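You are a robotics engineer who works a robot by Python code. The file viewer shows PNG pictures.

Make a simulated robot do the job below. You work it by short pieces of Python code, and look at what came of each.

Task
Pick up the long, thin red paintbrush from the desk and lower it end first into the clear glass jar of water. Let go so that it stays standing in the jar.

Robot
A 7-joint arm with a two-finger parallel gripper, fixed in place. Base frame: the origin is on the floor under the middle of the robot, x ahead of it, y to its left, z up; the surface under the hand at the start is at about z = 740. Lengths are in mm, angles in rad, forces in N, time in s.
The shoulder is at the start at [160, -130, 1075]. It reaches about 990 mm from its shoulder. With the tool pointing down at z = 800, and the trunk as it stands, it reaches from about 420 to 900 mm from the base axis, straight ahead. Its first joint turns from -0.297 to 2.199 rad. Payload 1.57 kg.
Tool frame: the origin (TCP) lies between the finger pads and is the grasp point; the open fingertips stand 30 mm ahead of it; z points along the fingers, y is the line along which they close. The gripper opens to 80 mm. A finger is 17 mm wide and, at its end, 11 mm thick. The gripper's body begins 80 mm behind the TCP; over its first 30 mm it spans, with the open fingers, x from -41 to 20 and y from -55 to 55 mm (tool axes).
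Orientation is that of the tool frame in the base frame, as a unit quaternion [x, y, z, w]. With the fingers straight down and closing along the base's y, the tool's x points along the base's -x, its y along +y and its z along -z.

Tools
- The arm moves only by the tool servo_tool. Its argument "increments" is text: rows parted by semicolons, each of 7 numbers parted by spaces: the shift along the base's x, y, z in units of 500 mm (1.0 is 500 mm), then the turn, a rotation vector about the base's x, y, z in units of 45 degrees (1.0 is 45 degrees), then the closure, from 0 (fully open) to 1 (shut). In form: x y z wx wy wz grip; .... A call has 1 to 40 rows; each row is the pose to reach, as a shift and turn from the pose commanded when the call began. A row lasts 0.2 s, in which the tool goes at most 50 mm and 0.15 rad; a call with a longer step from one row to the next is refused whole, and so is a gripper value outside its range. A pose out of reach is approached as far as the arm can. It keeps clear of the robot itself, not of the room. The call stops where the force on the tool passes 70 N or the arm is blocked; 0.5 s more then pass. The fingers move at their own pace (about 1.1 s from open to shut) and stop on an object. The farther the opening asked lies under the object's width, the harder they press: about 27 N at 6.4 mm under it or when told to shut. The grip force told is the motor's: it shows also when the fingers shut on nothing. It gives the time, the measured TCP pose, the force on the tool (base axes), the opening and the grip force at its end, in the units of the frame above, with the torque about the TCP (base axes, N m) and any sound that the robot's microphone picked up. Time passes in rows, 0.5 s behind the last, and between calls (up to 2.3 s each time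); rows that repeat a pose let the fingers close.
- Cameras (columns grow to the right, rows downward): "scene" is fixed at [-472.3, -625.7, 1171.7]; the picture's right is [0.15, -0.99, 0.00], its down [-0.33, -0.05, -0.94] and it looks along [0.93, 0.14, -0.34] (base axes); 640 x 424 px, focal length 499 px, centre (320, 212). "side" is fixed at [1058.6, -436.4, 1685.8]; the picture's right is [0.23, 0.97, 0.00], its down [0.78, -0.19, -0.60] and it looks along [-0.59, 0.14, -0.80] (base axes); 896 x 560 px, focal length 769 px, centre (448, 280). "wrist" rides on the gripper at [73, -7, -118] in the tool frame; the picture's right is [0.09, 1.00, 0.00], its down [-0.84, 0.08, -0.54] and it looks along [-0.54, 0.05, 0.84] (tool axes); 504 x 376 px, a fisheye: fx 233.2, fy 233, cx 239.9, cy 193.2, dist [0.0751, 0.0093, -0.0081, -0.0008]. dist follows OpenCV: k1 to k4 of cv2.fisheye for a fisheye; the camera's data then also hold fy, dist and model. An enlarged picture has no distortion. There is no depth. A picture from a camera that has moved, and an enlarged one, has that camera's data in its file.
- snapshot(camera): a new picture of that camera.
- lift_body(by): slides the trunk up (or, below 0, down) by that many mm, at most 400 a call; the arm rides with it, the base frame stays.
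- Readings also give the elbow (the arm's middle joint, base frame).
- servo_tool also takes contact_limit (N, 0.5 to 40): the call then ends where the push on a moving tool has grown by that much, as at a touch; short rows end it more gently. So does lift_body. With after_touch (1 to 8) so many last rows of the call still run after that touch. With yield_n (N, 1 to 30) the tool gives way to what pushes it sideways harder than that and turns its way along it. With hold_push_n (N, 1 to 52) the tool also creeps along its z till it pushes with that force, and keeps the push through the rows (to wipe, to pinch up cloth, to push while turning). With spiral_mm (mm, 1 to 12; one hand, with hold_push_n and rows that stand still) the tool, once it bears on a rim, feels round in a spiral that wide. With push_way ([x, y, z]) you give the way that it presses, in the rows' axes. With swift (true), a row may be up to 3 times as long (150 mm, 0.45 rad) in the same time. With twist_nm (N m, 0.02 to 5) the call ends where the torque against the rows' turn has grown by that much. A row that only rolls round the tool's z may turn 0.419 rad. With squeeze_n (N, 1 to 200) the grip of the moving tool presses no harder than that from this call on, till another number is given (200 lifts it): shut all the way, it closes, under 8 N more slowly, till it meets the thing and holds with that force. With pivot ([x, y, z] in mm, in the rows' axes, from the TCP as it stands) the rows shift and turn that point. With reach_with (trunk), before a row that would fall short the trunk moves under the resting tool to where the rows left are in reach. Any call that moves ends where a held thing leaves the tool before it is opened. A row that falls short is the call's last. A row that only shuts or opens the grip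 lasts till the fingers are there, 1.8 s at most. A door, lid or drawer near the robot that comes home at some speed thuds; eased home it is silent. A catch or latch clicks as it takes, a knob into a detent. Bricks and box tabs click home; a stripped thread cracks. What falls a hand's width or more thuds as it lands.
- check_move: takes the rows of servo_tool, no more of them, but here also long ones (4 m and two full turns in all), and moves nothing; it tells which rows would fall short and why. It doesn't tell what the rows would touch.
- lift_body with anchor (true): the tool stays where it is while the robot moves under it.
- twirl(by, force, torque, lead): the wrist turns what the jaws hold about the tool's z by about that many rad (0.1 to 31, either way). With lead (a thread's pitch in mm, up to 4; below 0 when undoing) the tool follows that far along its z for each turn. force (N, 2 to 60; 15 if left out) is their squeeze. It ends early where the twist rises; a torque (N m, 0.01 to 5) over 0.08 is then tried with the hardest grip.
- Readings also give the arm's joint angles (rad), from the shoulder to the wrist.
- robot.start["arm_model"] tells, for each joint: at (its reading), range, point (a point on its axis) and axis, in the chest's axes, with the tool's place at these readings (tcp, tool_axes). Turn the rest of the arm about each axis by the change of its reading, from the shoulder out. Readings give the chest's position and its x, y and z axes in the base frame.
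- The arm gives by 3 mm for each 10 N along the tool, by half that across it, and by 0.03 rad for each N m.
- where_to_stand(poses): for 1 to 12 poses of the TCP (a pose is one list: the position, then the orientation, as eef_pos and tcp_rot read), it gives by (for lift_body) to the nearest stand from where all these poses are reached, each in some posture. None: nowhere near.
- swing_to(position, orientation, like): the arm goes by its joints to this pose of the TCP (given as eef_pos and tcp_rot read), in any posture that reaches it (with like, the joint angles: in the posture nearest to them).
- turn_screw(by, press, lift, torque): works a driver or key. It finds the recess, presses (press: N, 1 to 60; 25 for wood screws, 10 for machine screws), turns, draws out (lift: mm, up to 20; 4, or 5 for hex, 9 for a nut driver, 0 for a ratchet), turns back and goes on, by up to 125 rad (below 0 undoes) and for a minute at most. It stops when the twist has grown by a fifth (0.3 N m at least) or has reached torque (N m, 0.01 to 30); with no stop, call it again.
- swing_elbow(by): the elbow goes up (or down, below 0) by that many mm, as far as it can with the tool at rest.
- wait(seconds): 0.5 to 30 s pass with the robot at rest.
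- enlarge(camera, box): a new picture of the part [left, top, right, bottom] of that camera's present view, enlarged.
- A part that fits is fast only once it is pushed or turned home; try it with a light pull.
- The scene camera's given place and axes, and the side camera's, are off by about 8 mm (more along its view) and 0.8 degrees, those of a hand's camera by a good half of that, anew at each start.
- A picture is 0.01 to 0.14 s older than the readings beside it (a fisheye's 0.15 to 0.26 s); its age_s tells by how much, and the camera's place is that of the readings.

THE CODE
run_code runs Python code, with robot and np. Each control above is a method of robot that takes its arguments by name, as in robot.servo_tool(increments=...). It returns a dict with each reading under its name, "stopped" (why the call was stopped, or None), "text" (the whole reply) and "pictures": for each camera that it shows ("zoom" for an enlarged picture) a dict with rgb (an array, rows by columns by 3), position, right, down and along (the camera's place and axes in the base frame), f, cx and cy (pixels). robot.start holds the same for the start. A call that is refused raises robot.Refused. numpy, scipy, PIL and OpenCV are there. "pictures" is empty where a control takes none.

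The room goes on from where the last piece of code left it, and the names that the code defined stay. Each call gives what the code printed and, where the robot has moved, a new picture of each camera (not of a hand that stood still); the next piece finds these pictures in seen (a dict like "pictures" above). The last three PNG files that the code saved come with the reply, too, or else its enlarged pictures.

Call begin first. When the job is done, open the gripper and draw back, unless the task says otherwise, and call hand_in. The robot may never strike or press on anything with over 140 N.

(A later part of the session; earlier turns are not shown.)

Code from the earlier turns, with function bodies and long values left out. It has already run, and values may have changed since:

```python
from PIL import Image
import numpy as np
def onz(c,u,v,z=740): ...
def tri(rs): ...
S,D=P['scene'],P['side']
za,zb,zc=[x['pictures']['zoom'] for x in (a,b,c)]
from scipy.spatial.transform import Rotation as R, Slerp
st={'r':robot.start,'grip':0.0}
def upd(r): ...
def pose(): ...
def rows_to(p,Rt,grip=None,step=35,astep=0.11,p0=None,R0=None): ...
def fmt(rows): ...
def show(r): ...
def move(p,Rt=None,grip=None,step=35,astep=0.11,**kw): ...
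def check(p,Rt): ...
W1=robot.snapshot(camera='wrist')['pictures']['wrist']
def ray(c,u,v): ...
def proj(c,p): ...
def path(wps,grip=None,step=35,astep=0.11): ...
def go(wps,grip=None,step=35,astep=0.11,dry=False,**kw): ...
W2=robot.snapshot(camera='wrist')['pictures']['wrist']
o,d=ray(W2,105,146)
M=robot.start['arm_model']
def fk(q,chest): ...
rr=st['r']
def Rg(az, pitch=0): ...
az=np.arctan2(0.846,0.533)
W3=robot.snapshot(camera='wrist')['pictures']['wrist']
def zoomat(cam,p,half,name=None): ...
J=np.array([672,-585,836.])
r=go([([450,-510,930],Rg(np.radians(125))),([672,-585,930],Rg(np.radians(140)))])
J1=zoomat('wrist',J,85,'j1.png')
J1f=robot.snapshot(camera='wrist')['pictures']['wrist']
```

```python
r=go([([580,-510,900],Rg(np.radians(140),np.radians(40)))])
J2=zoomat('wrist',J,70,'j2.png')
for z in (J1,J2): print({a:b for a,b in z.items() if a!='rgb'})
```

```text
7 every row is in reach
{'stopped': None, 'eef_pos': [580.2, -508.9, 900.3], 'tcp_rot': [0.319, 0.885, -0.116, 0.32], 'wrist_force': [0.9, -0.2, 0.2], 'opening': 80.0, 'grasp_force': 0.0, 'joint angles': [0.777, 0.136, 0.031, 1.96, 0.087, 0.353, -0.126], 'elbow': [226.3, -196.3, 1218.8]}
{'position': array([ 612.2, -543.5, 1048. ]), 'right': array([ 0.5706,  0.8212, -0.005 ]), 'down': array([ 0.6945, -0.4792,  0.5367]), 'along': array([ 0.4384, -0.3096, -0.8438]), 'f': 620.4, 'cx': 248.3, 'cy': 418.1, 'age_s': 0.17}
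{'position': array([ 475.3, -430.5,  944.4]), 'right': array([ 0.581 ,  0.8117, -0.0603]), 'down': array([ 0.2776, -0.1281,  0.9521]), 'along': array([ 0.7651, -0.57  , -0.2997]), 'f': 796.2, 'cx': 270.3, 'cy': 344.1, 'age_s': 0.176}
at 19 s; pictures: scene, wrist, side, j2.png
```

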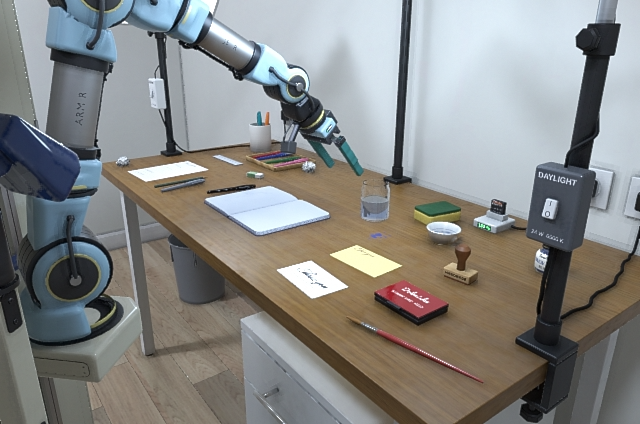

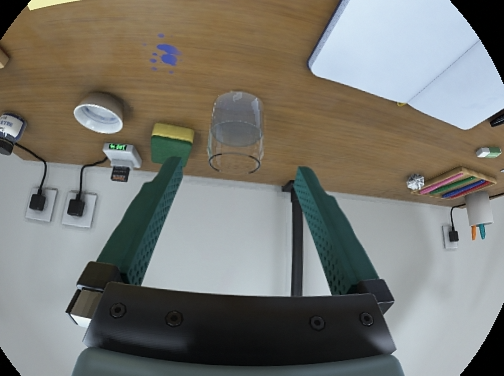

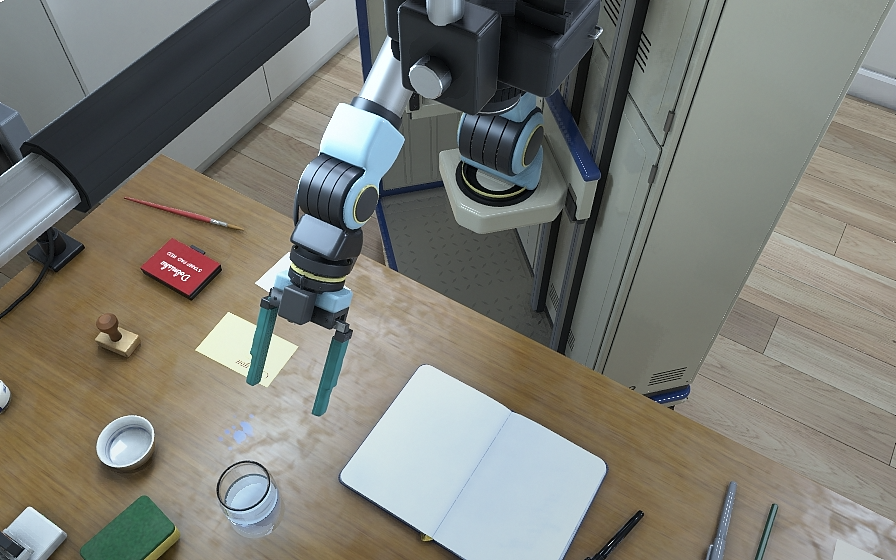

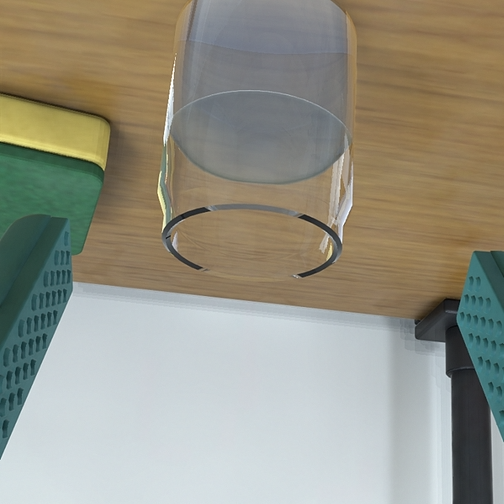

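```python
from scipy.optimize import least_squares
obs=[(J1,[(161,262),(334,262),(248,179),(248,345)]),(J2,[(161,238),(343,243),(252,204),(252,282)])]
def res(x):
    out=[]
    for c,ps in obs:
        for u,v in ps:
            p=onz(c,u,v,x[2]);out.append(np.hypot(*(p[:2]-x[:2]))-x[3])
    return out
f=least_squares(res,[672,-585,836,30]);print(f.x,f.fun.round(1))
print('blob',tri([ray(J1f,180,45),ray(W3,297,229),ray(W2,371,218)]))
r=go([([420,-520,880],Rg(np.radians(115))),([250,-600,850],Rg(np.radians(80))),([140,-668,840],Rg(az))])
```

```text
[ 672.10448469 -587.05215306  831.08862693   31.17835441] [-0.4  0.  -0.8 -0.7  0.4 -0.   0.8  0.7]
blob (array([ 554.9, -593.4,  744.1]), [0.2, 1.1, 1.3])
18 every row is in reach
{'stopped': None, 'eef_pos': [139.1, -666.1, 839.4], 'tcp_rot': [0.876, 0.482, 0.0, 0.001], 'wrist_force': [0.8, 0.3, 0.8], 'opening': 80.0, 'grasp_force': 0.1, 'joint angles': [1.279, 0.442, -0.456, 1.597, 0.209, 1.15, 0.354], 'elbow': [200.5, -328.9, 1176.1]}
at 24 s; pictures: scene, wrist, side
```

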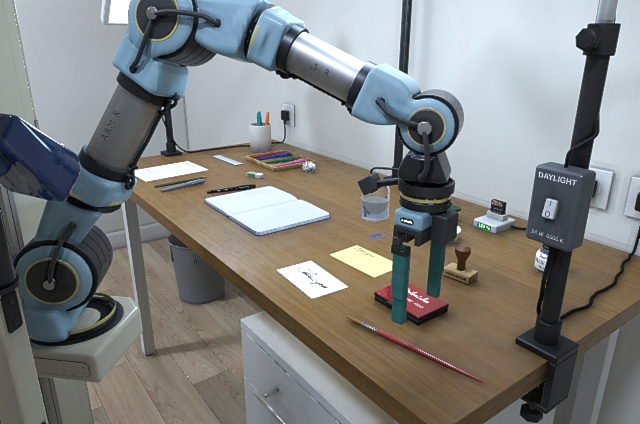

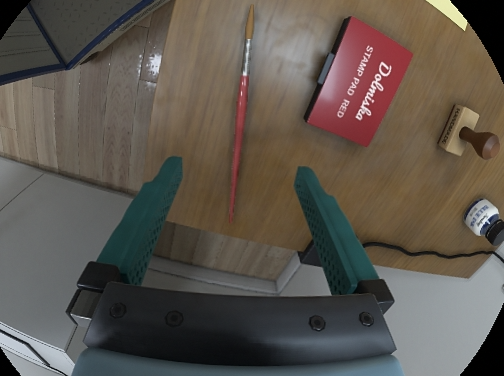

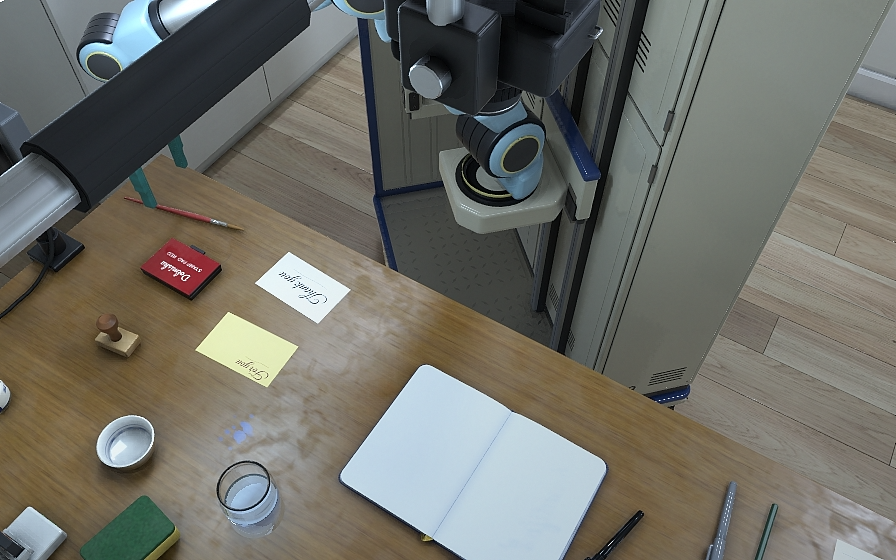

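```python
B1=robot.snapshot(camera='wrist')['pictures']['wrist']
Z1=robot.enlarge(camera='wrist',box=[125,0,365,240])['pictures']['zoom'];Image.fromarray(Z1['rgb']).save('z1.png')
print('tip',tri([ray(B1,252,4),ray(W3,76,103),ray(W2,344,25)]))
print('end',tri([ray(B1,231,221),ray(W3,10,176),ray(W2,298,41)]))
for z in (744,748): print(onz(B1,252,4,z),onz(B1,231,221,z))
```

```text
tip (array([ 203.8, -569.2,  744.2]), [3.7, 2.0, 2.8])
end (array([  82. , -759.4,  736.7]), [2.3, 2.4, 2.5])
[ 201.04047925 -566.71734757  744.        ] [  83.31490382 -752.83299079  744.        ]
[ 200.49983783 -567.36827069  748.        ] [  84.99654792 -749.97064079  748.        ]
at 24 s; pictures: z1.png
```

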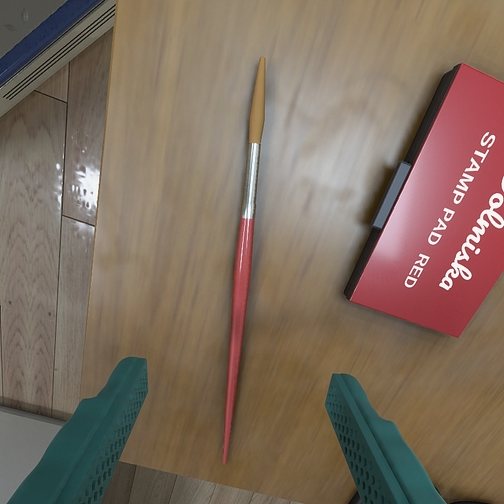

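```python
tip=onz(Z1,263,57,746);end=onz(Z1,225,463,742);print(tip,end,np.linalg.norm(tip-end))
bdir=(tip-end);bdir[2]=0;bdir/=np.linalg.norm(bdir);az=np.arctan2(bdir[1],bdir[0]);print(np.degrees(az))
G=tip-bdir*126;print(G)
r=go([([G[0],G[1],830],Rg(az)),([G[0],G[1],790],Rg(az))],grip=0.6,step=12)
r=upd(robot.wait(seconds=0.5));show(r)
Z2=robot.enlarge(camera='wrist',box=[140,60,340,260])['pictures']['zoom'];Image.fromarray(Z2['rgb']).save('z2.png')
zs=zoomat('scene',[G[0],G[1],760],60,'zs.png')
```

```text
[ 201.1203813  -567.30461664  746.        ] [  81.18805024 -756.70964931  742.        ] 224.21871116588216
57.657779414577575
[ 133.71352276 -673.75796521  746.        ]
6 every row is in reach
{'stopped': None, 'eef_pos': [134.4, -675.5, 790.7], 'tcp_rot': [0.876, 0.482, 0.001, 0.0], 'wrist_force': [-0.3, -0.2, 0.1], 'opening': 32.4, 'grasp_force': 0.2, 'joint angles': [1.302, 0.51, -0.44, 1.635, 0.243, 1.052, 0.321], 'elbow': [204.9, -352.5, 1160.4]}
{'stopped': None, 'eef_pos': [134.5, -675.5, 790.9], 'tcp_rot': [0.876, 0.482, 0.0, 0.0], 'wrist_force': [-0.4, 0.6, -0.7], 'opening': 32.4, 'grasp_force': 0.1, 'joint angles': [1.302, 0.508, -0.44, 1.635, 0.243, 1.051, 0.321], 'elbow': [206.2, -350.0, 1162.6]}
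at 26 s; pictures: scene, wrist, side, z2.png, zs.png
```

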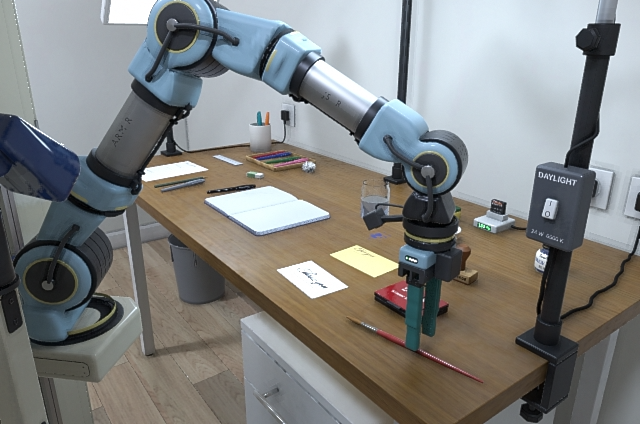

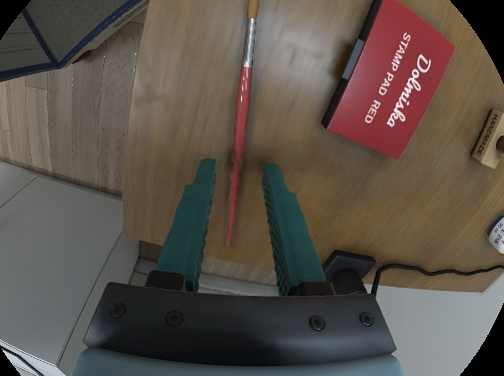

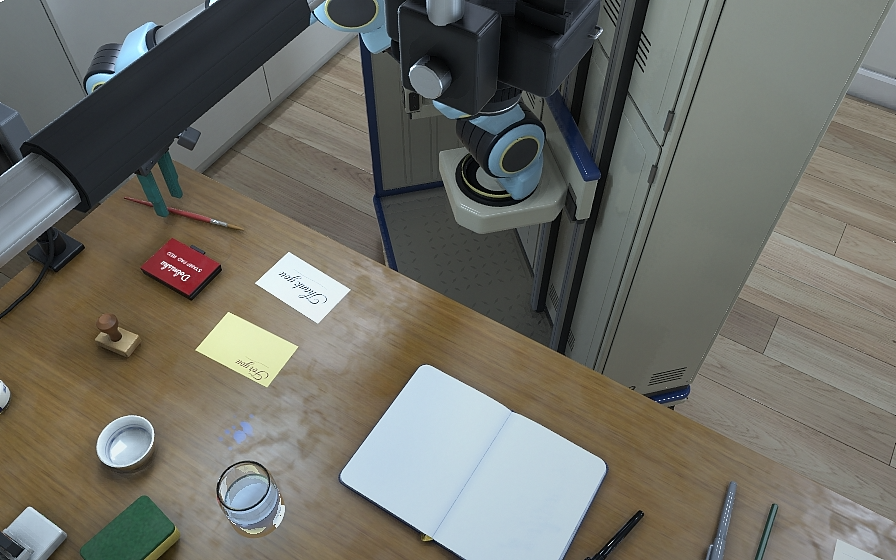

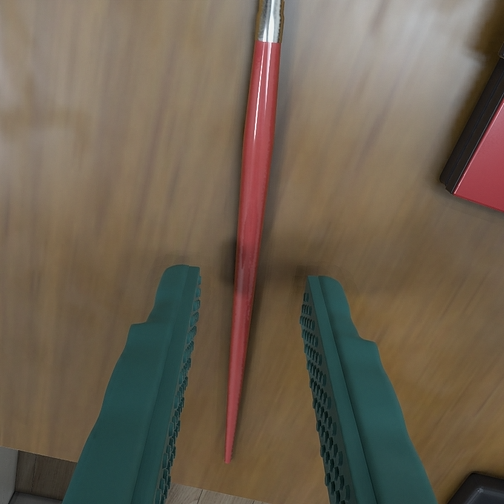

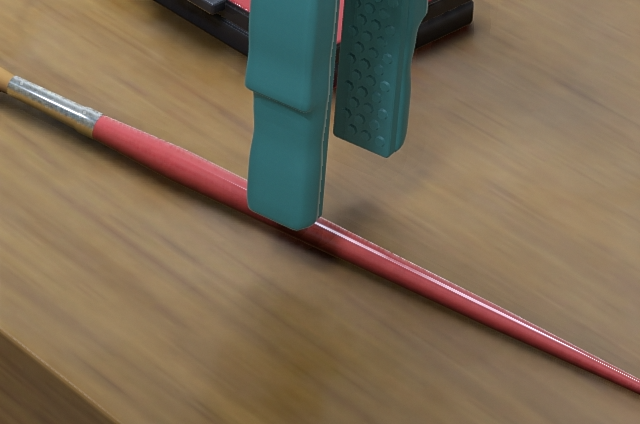

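```python
ty=np.array([bdir[1],-bdir[0],0]);G2=G-0.5*ty
r=go([([G2[0],G2[1],782],Rg(az))],step=5)
r=go([([G2[0],G2[1],764],Rg(az))],step=1.5,contact_limit=3)
print(r['text'])
```

```text
2 every row is in reach
{'stopped': None, 'eef_pos': [133.7, -673.1, 780.9], 'tcp_rot': [0.876, 0.482, 0.0, 0.0], 'wrist_force': [-0.6, -0.2, 0.6], 'opening': 32.4, 'grasp_force': 0.1, 'joint angles': [1.306, 0.515, -0.436, 1.653, 0.246, 1.03, 0.316], 'elbow': [204.5, -356.2, 1159.1]}
12 every row is in reach
{'stopped': "stopped in row 11: the force on the tool changed by as much as was asked; the commanded pose now lies on the row's line, as far along as the tool got", 'eef_pos': [134.1, -673.7, 770.5], 'tcp_rot': [0.876, 0.482, 0.0, 0.0], 'wrist_force': [0.0, -0.3, 0.5], 'opening': 32.4, 'grasp_force': 0.1, 'joint angles': [1.309, 0.529, -0.433, 1.665, 0.255, 1.004, 0.309], 'elbow': [204.0, -359.6, 1155.1]}
t: 29.5
eef_pos: [134.1, -673.7, 770.5]
tcp_rot: [0.876, 0.482, 0.0, 0.0]
wrist_force: [0.0, -0.3, 0.5]
torque: [0.01, 0.0, 0.03]
opening: 32.4
grasp_force: 0.1
joint angles: [1.309, 0.529, -0.433, 1.665, 0.255, 1.004, 0.309]
elbow: [204.0, -359.6, 1155.1]
joints allow a turn about the tool's z of: [3.316, -3.84]
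trunk travel left (down, up): [-401.0, 389.0]
chest position: [160.5, 0.0, 825.4]
chest axes: [[1.0, 0.0, -0.0002], [0.0, 1.0, 0.0005], [0.0002, -0.0005, 1.0]]
stopped in row 11: the force on the tool changed by as much as was asked; the commanded pose now lies on the row's line, as far along as the tool got
at 29 s; pictures: scene, wrist, side
```

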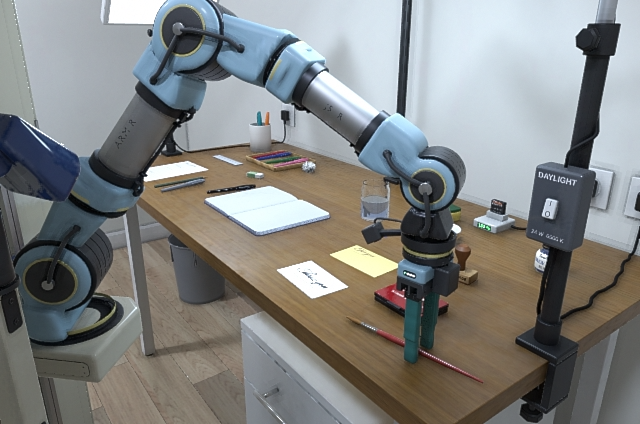

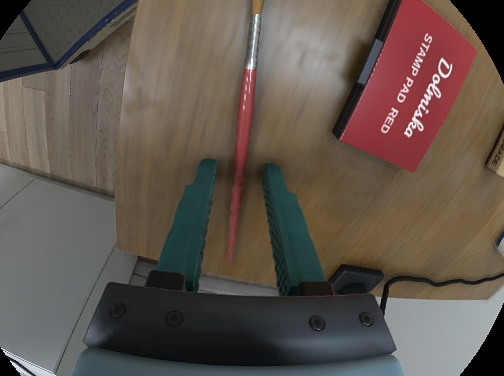

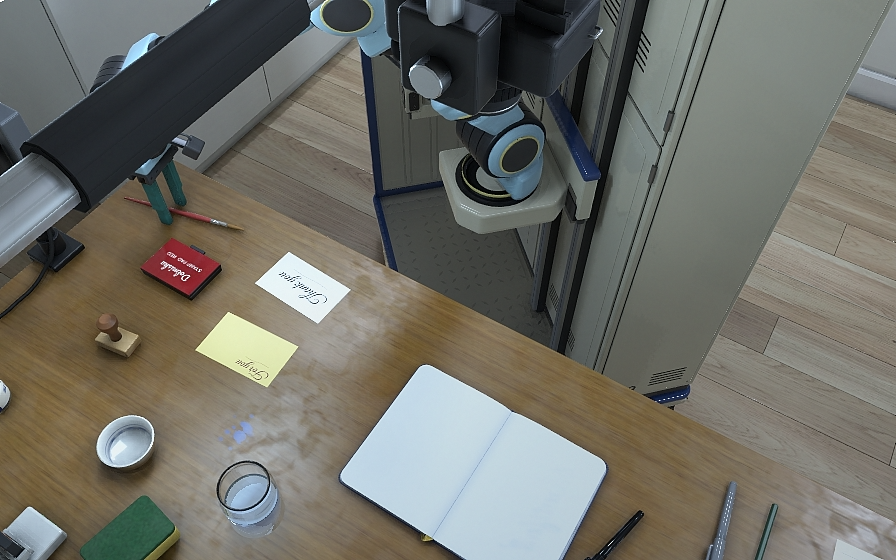

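```python
rows=[[0,0,0.3/500,0,0,0,g] for g in (0.7,0.78,0.85,1,1,1,1,1)]
r=upd(robot.servo_tool(increments=fmt(rows),squeeze_n=15));st['grip']=1.0;show(r)
Z3=robot.enlarge(camera='wrist',box=[180,100,300,220])['pictures']['zoom'];Image.fromarray(Z3['rgb']).save('z2.png')
zs=zoomat('scene',[G[0],G[1],760],60,'zs.png')
```

```text
{'stopped': None, 'eef_pos': [134.5, -673.6, 770.6], 'tcp_rot': [0.876, 0.482, 0.001, -0.001], 'wrist_force': [-0.1, 0.0, 2.6], 'opening': 6.8, 'grasp_force': 20.5, 'joint angles': [1.307, 0.531, -0.433, 1.662, 0.253, 1.007, 0.312], 'elbow': [204.0, -359.6, 1155.1]}
at 32 s; pictures: scene, wrist, side, z2.png, zs.png
```

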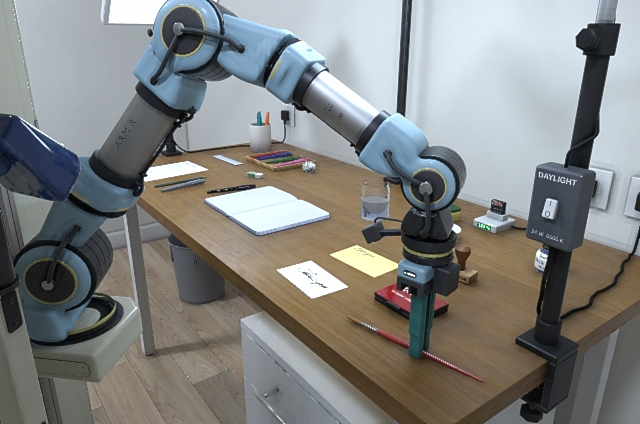

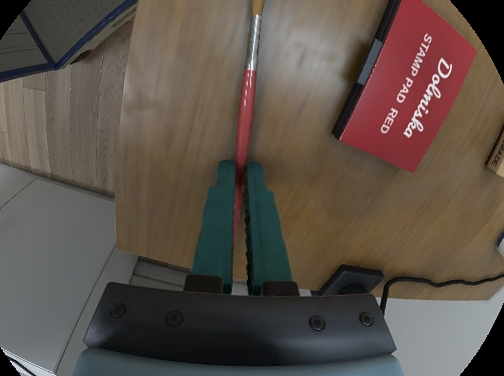

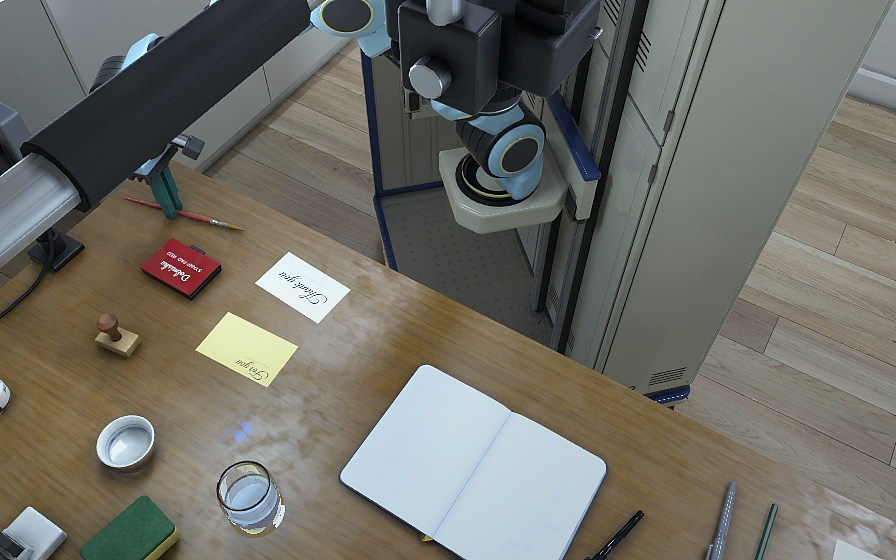

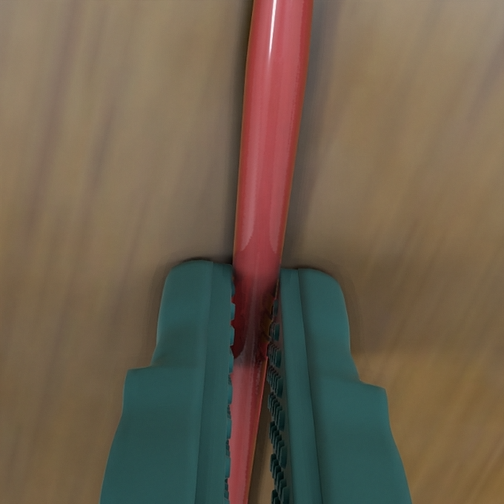

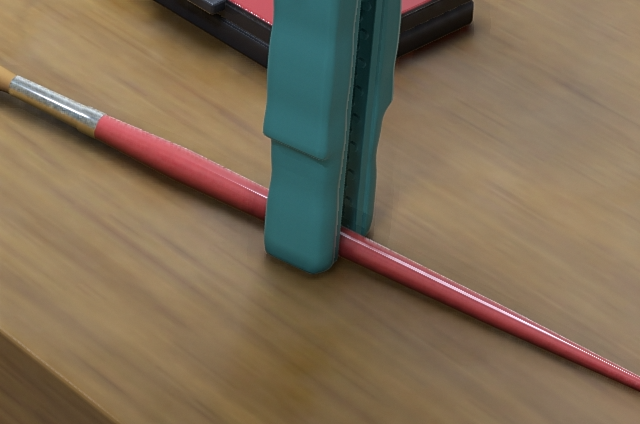

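```python
pg,Rgr=pose()
tip_t=Rgr.inv().apply(tip-pg);end_t=Rgr.inv().apply(end-pg);print(tip_t,end_t)
r=go([(pg+[0,0,10],Rg(az))],step=3)
r=go([(pg+[0,0,70],Rg(az))],step=12)
Z4=robot.enlarge(camera='wrist',box=[180,100,300,220])['pictures']['zoom'];Image.fromarray(Z4['rgb']).save('z2.png')
zs=zoomat('scene',pg+[0,0,50],100,'zs.png')
```

```text
[125.37832942  -0.59570326  24.9411984 ] [-98.81473041  -0.52976595  28.33207013]
4 every row is in reach
{'stopped': None, 'eef_pos': [133.0, -672.9, 779.3], 'tcp_rot': [0.876, 0.482, -0.001, 0.003], 'wrist_force': [-0.1, 0.0, -0.3], 'opening': 6.8, 'grasp_force': 20.4, 'joint angles': [1.306, 0.513, -0.436, 1.66, 0.248, 1.019, 0.314], 'elbow': [204.1, -354.8, 1159.4]}
6 every row is in reach
{'stopped': None, 'eef_pos': [134.0, -673.8, 840.6], 'tcp_rot': [0.876, 0.482, 0.001, 0.0], 'wrist_force': [0.5, -0.6, -0.7], 'opening': 6.8, 'grasp_force': 20.0, 'joint angles': [1.293, 0.461, -0.456, 1.56, 0.213, 1.173, 0.346], 'elbow': [201.0, -337.8, 1170.2]}
at 34 s; pictures: scene, wrist, side, z2.png, zs.png
```

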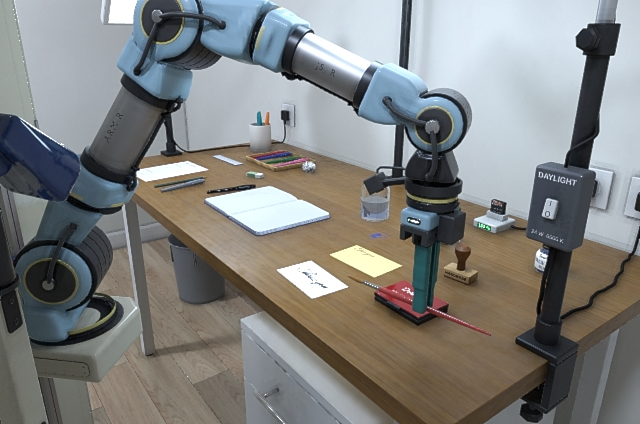

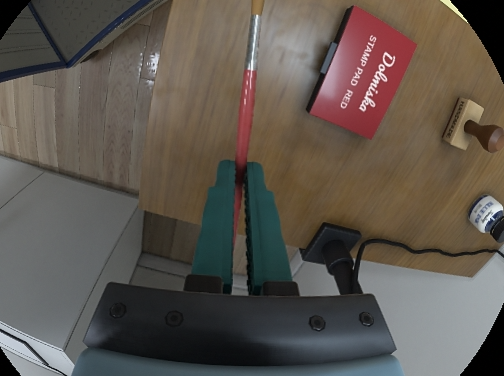

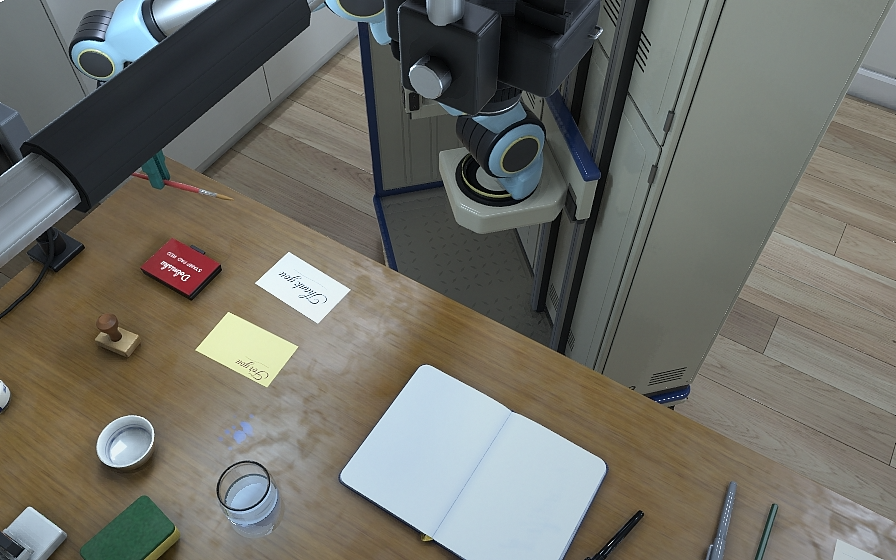

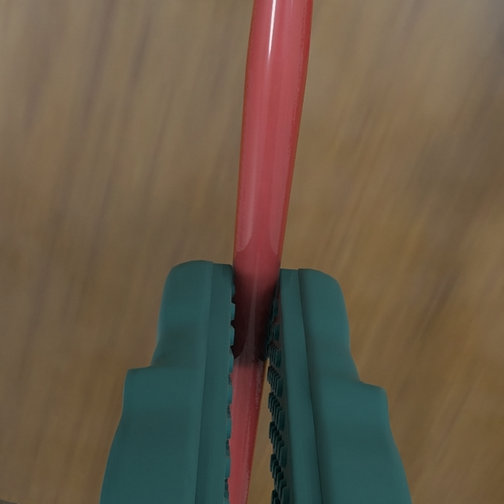

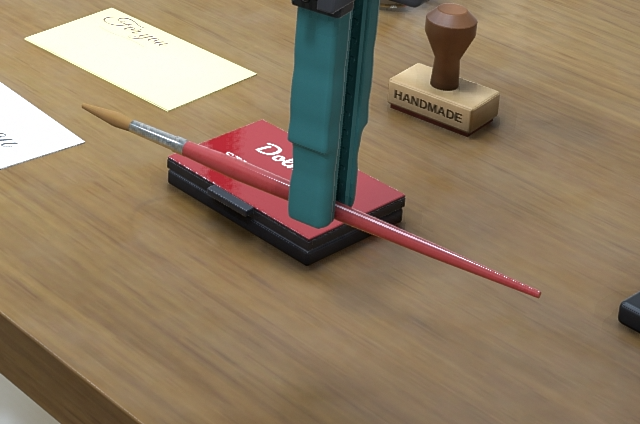

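```python
AZ=np.radians(139)
r=go([([250,-590,870],Rg(np.radians(80))),([420,-510,920],Rg(np.radians(118))),([500,-470,950],Rg(np.radians(135),np.radians(15)))],step=25,astep=0.08)
r=go([([570,-500,1000],Rg(AZ,np.radians(50))),([600,-525,1010],Rg(AZ,np.radians(88)))],step=20,astep=0.06)
```

```text
20 every row is in reach
{'stopped': None, 'eef_pos': [502.6, -469.9, 950.8], 'tcp_rot': [0.381, 0.915, -0.052, 0.121], 'wrist_force': [0.1, 0.4, -0.4], 'opening': 6.8, 'grasp_force': 20.1, 'joint angles': [0.742, 0.072, -0.042, 1.766, -0.002, 1.038, 0.005], 'elbow': [206.7, -174.2, 1223.5]}
23 every row is in reach
{'stopped': None, 'eef_pos': [598.8, -525.1, 1010.9], 'tcp_rot': [0.252, 0.675, -0.244, 0.649], 'wrist_force': [0.4, 0.1, 0.0], 'opening': 6.8, 'grasp_force': 20.2, 'joint angles': [0.017, 0.106, -0.771, 2.211, -0.113, -0.688, 0.155], 'elbow': [231.7, -158.1, 1225.1]}
at 46 s; pictures: scene, wrist, side
```

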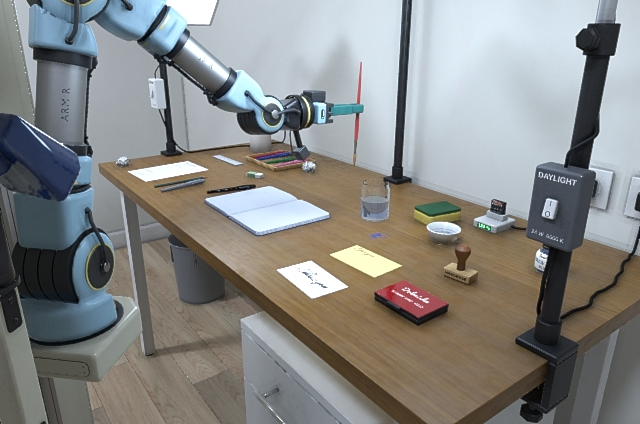

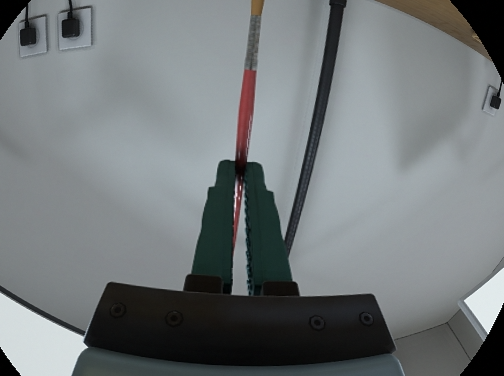

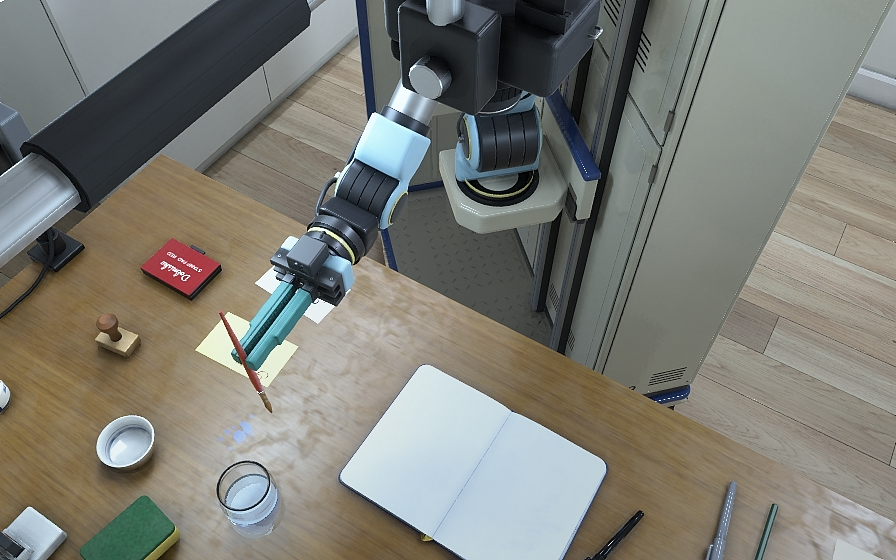

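```python
JC=np.array([672.,-586.5,0])
def tcp_for(tipw,Rt): return np.array(tipw,float)-Rt.apply(tip_t)
Rv=Rg(AZ,np.radians(88))
r=go([(tcp_for(JC+[0,0,875],Rv),Rv),(tcp_for(JC+[0,0,846],Rv),Rv)],step=15)
A1=robot.enlarge(camera='scene',box=[315,140,435,230])['pictures']['zoom'];Image.fromarray(A1['rgb']).save('a.png')
A2=robot.enlarge(camera='side',box=[165,435,325,545])['pictures']['zoom'];Image.fromarray(A2['rgb']).save('b.png')
p,Rr=pose();print(p+Rr.apply(tip_t))
```

```text
8 every row is in reach
{'stopped': None, 'eef_pos': [656.0, -574.3, 972.2], 'tcp_rot': [0.251, 0.675, -0.244, 0.649], 'wrist_force': [-0.2, -1.0, -0.1], 'opening': 6.8, 'grasp_force': 20.2, 'joint angles': [0.147, 0.372, -0.71, 2.037, -0.164, -0.75, 0.354], 'elbow': [331.6, -182.7, 1192.3]}
[ 670.53438375 -588.3240636   845.96917549]
at 48 s; pictures: scene, wrist, side, a.png, b.png
```

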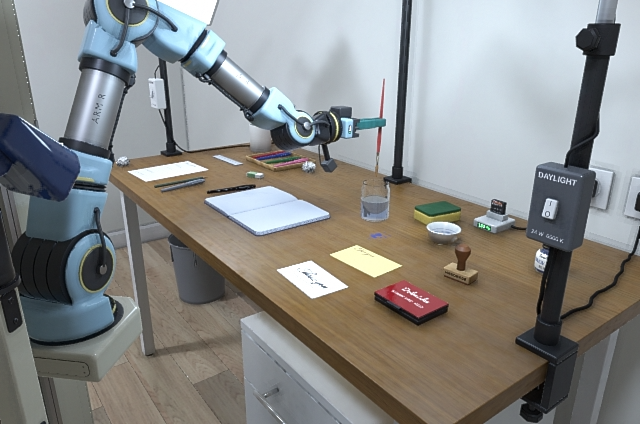

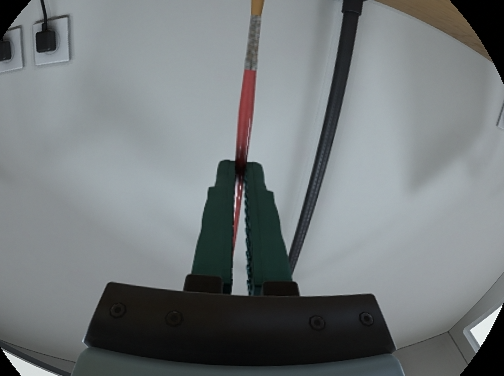

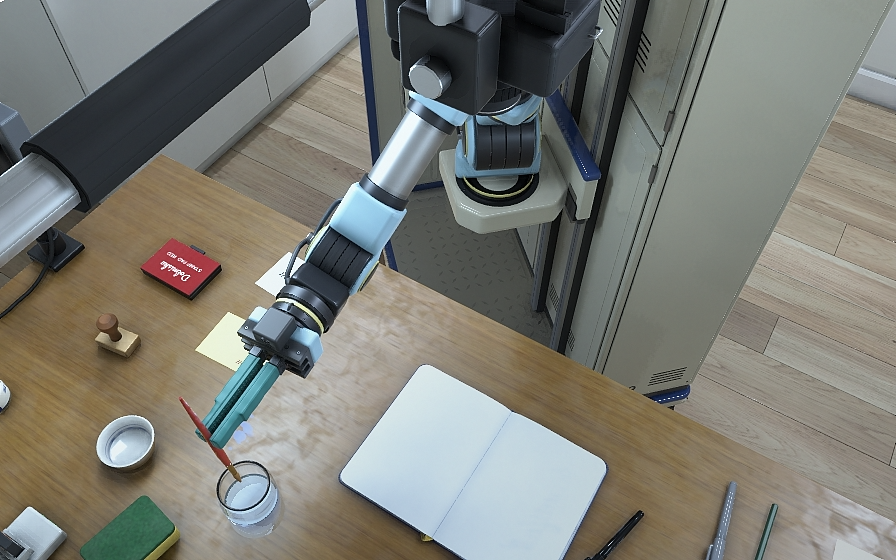

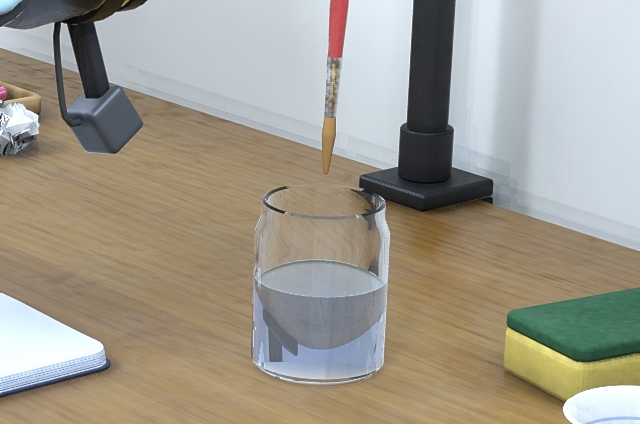

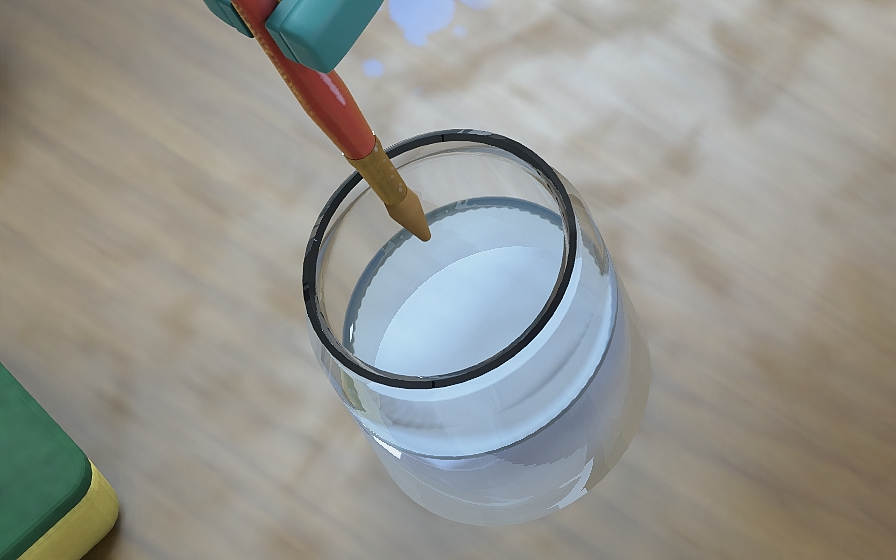

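```python
rad=-np.array([np.cos(AZ),np.sin(AZ),0])
Rv2=Rg(AZ,np.radians(85))
r=go([(tcp_for(JC+[0,0,800],Rv),Rv),(tcp_for(JC-rad*3+[0,0,762],Rv2),Rv2)],step=8,astep=0.03,contact_limit=4)
p,Rr=pose();print(p+Rr.apply(tip_t))
A1=robot.enlarge(camera='scene',box=[295,140,435,235])['pictures']['zoom'];Image.fromarray(A1['rgb']).save('a.png')
A2=robot.enlarge(camera='side',box=[165,435,325,545])['pictures']['zoom'];Image.fromarray(A2['rgb']).save('b.png')
```

```text
11 every row is in reach
{'stopped': None, 'eef_pos': [660.5, -573.3, 888.3], 'tcp_rot': [0.257, 0.688, -0.237, 0.635], 'wrist_force': [-1.0, -0.3, 0.0], 'opening': 6.8, 'grasp_force': 19.8, 'joint angles': [0.199, 0.52, -0.66, 2.089, -0.124, -0.894, 0.382], 'elbow': [376.9, -198.2, 1163.0]}
[ 671.32483949 -583.43567975  761.32663833]
at 52 s; pictures: scene, wrist, side, a.png, b.png
```

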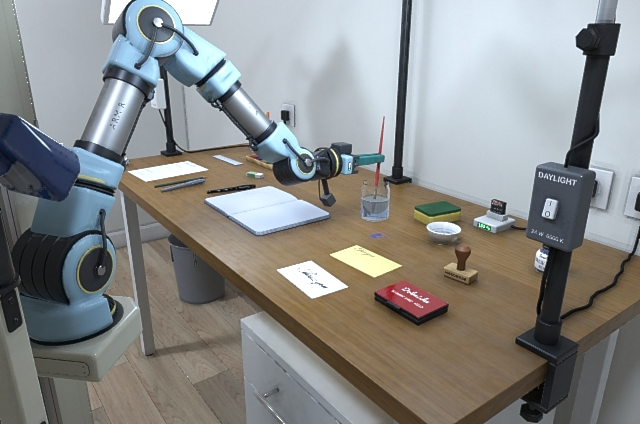

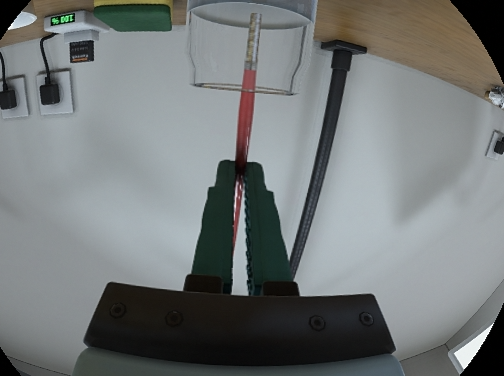

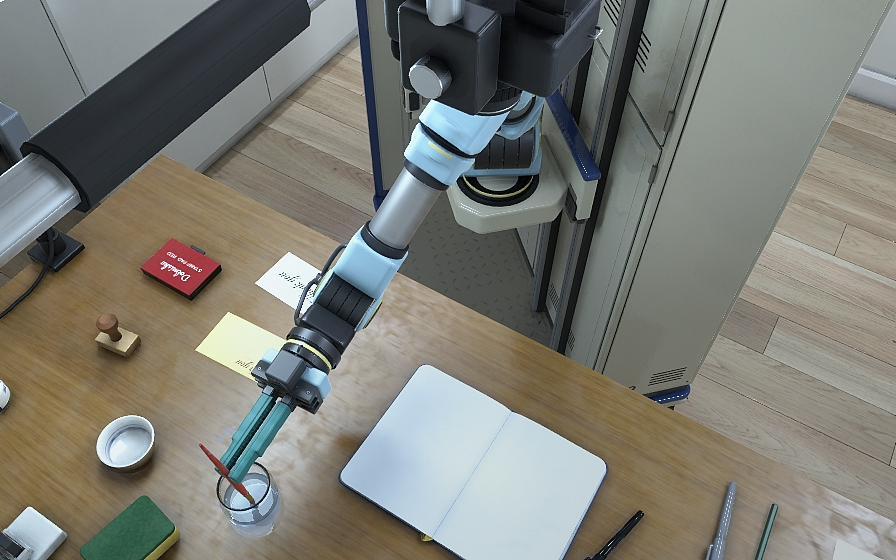

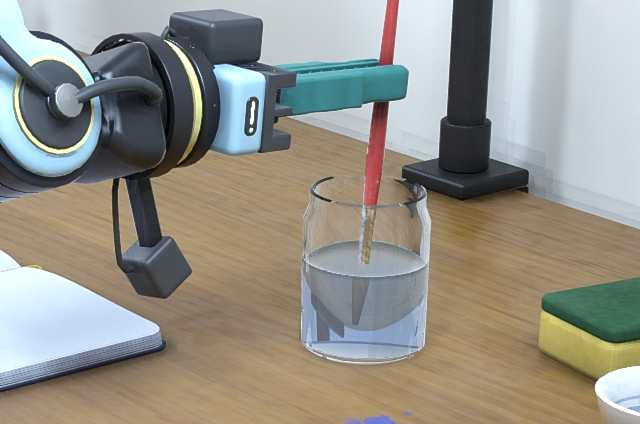

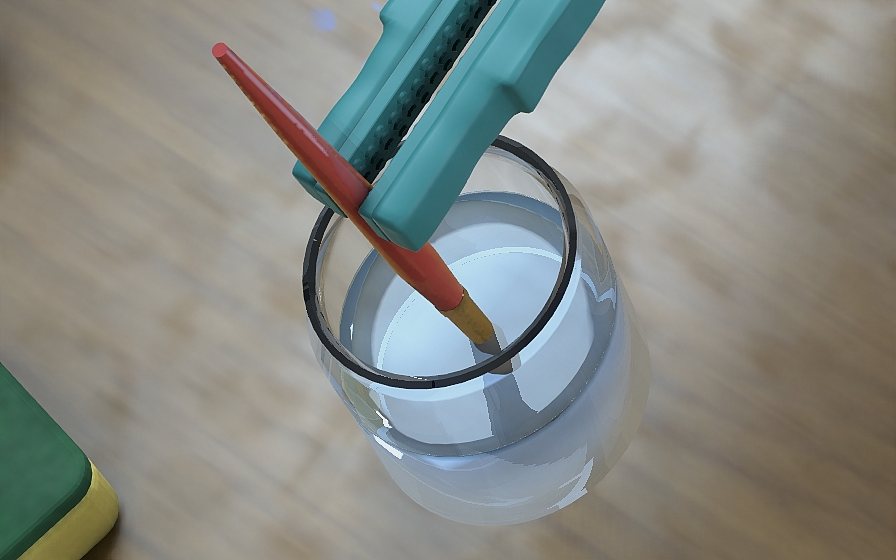

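```python
r=go([(tcp_for(JC-rad*3+[0,0,739],Rv2),Rv2)],step=0.8,contact_limit=2)
p,Rr=pose();print(p+Rr.apply(tip_t))
r=upd(robot.wait(seconds=0.6));show(r)
A1=robot.enlarge(camera='scene',box=[295,140,435,235])['pictures']['zoom'];Image.fromarray(A1['rgb']).save('a.png')
```

```text
28 every row is in reach
{'stopped': "stopped in row 19: the force on the tool changed by as much as was asked; the commanded pose now lies on the row's line, as far along as the tool got", 'eef_pos': [659.4, -575.8, 875.3], 'tcp_rot': [0.258, 0.689, -0.237, 0.634], 'wrist_force': [1.0, -0.6, 0.3], 'opening': 6.8, 'grasp_force': 20.5, 'joint angles': [0.208, 0.546, -0.651, 2.096, -0.113, -0.925, 0.384], 'elbow': [383.7, -201.9, 1152.7]}
[ 669.93538313 -585.66294452  748.28082131]
{'stopped': None, 'eef_pos': [659.5, -576.0, 875.3], 'tcp_rot': [0.259, 0.69, -0.236, 0.634], 'wrist_force': [0.2, 0.5, 1.5], 'opening': 6.8, 'grasp_force': 19.6, 'joint angles': [0.209, 0.545, -0.649, 2.094, -0.119, -0.918, 0.389], 'elbow': [385.0, -201.5, 1156.6]}
at 56 s; pictures: scene, wrist, side, a.png
```

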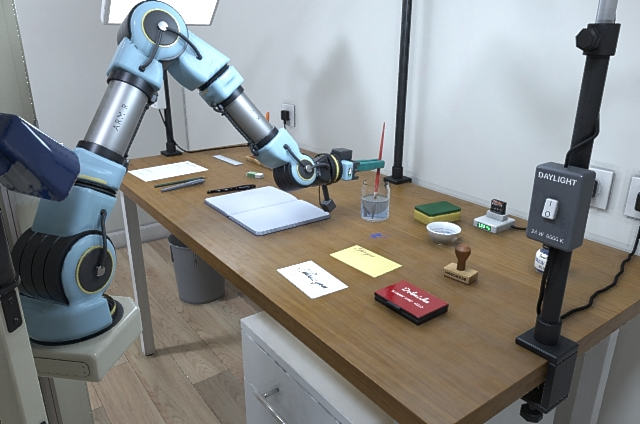

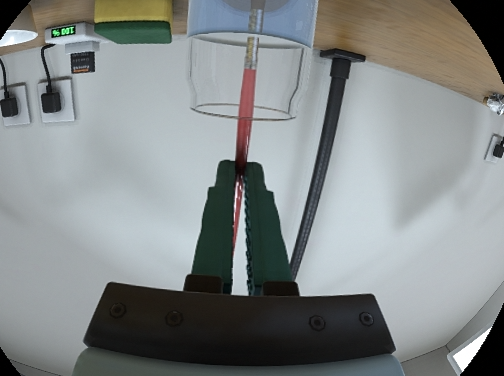

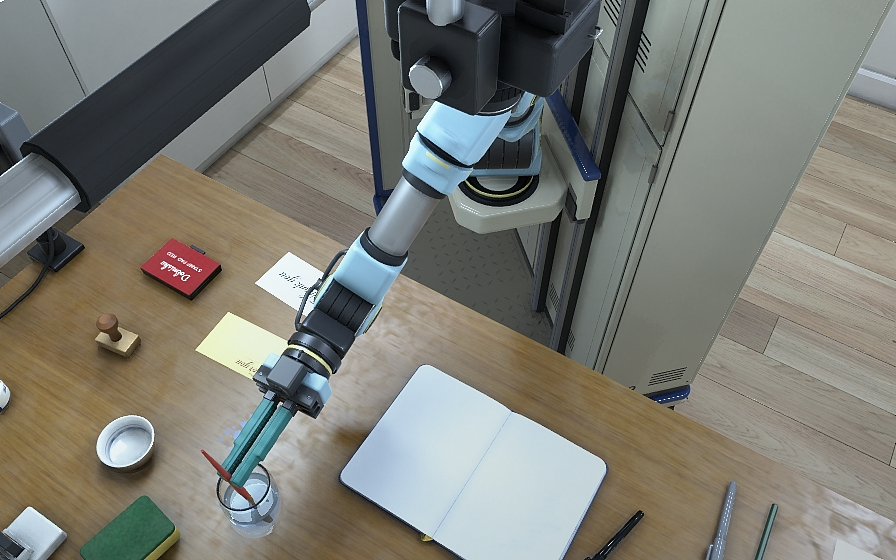

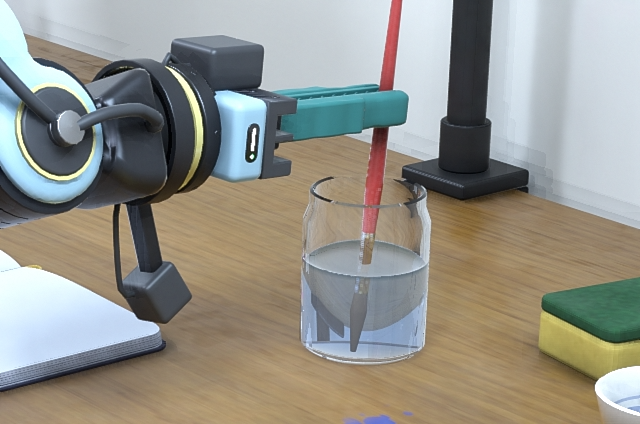

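```python
wps=[(tcp_for(JC-rad*3+[0,0,751.5],Rv2),Rv2)]
for s in np.linspace(0,1,6)[1:]:
    Rk=Rg(AZ,np.radians(85-s*20.7)); wps.append((tcp_for(JC-rad*(3+18*s)+[0,0,751.5],Rk),Rk))
r=go(wps,step=3,astep=0.02,contact_limit=3)
p,Rr=pose();tw=p+Rr.apply(tip_t);ew=p+Rr.apply(end_t);print(tw,(tw+(ew-tw)*(831-tw[2])/(ew[2]-tw[2])-JC)[:2]@np.array([rad[:2],[-rad[1],rad[0]]]).T)
A1=robot.enlarge(camera='scene',box=[305,130,455,232])['pictures']['zoom'];Image.fromarray(A1['rgb']).save('a.png')
A2=robot.enlarge(camera='side',box=[165,435,325,545])['pictures']['zoom'];Image.fromarray(A2['rgb']).save('b.png')
A3=robot.enlarge(camera='wrist',box=[150,0,350,200])['pictures']['zoom'];Image.fromarray(A3['rgb']).save('c.png')
```

```text
22 every row is in reach
{'stopped': None, 'eef_pos': [679.9, -593.2, 875.9], 'tcp_rot': [0.298, 0.793, -0.187, 0.497], 'wrist_force': [-0.8, -0.5, -1.0], 'opening': 6.8, 'grasp_force': 20.1, 'joint angles': [0.372, 0.452, -0.459, 1.871, -0.497, -0.314, 0.621], 'elbow': [348.0, -222.5, 1173.8]}
[ 655.25386613 -572.47312808  752.18618269] [17.80688841 -0.48666235]
at 61 s; pictures: scene, wrist, side, a.png, b.png, c.png
```

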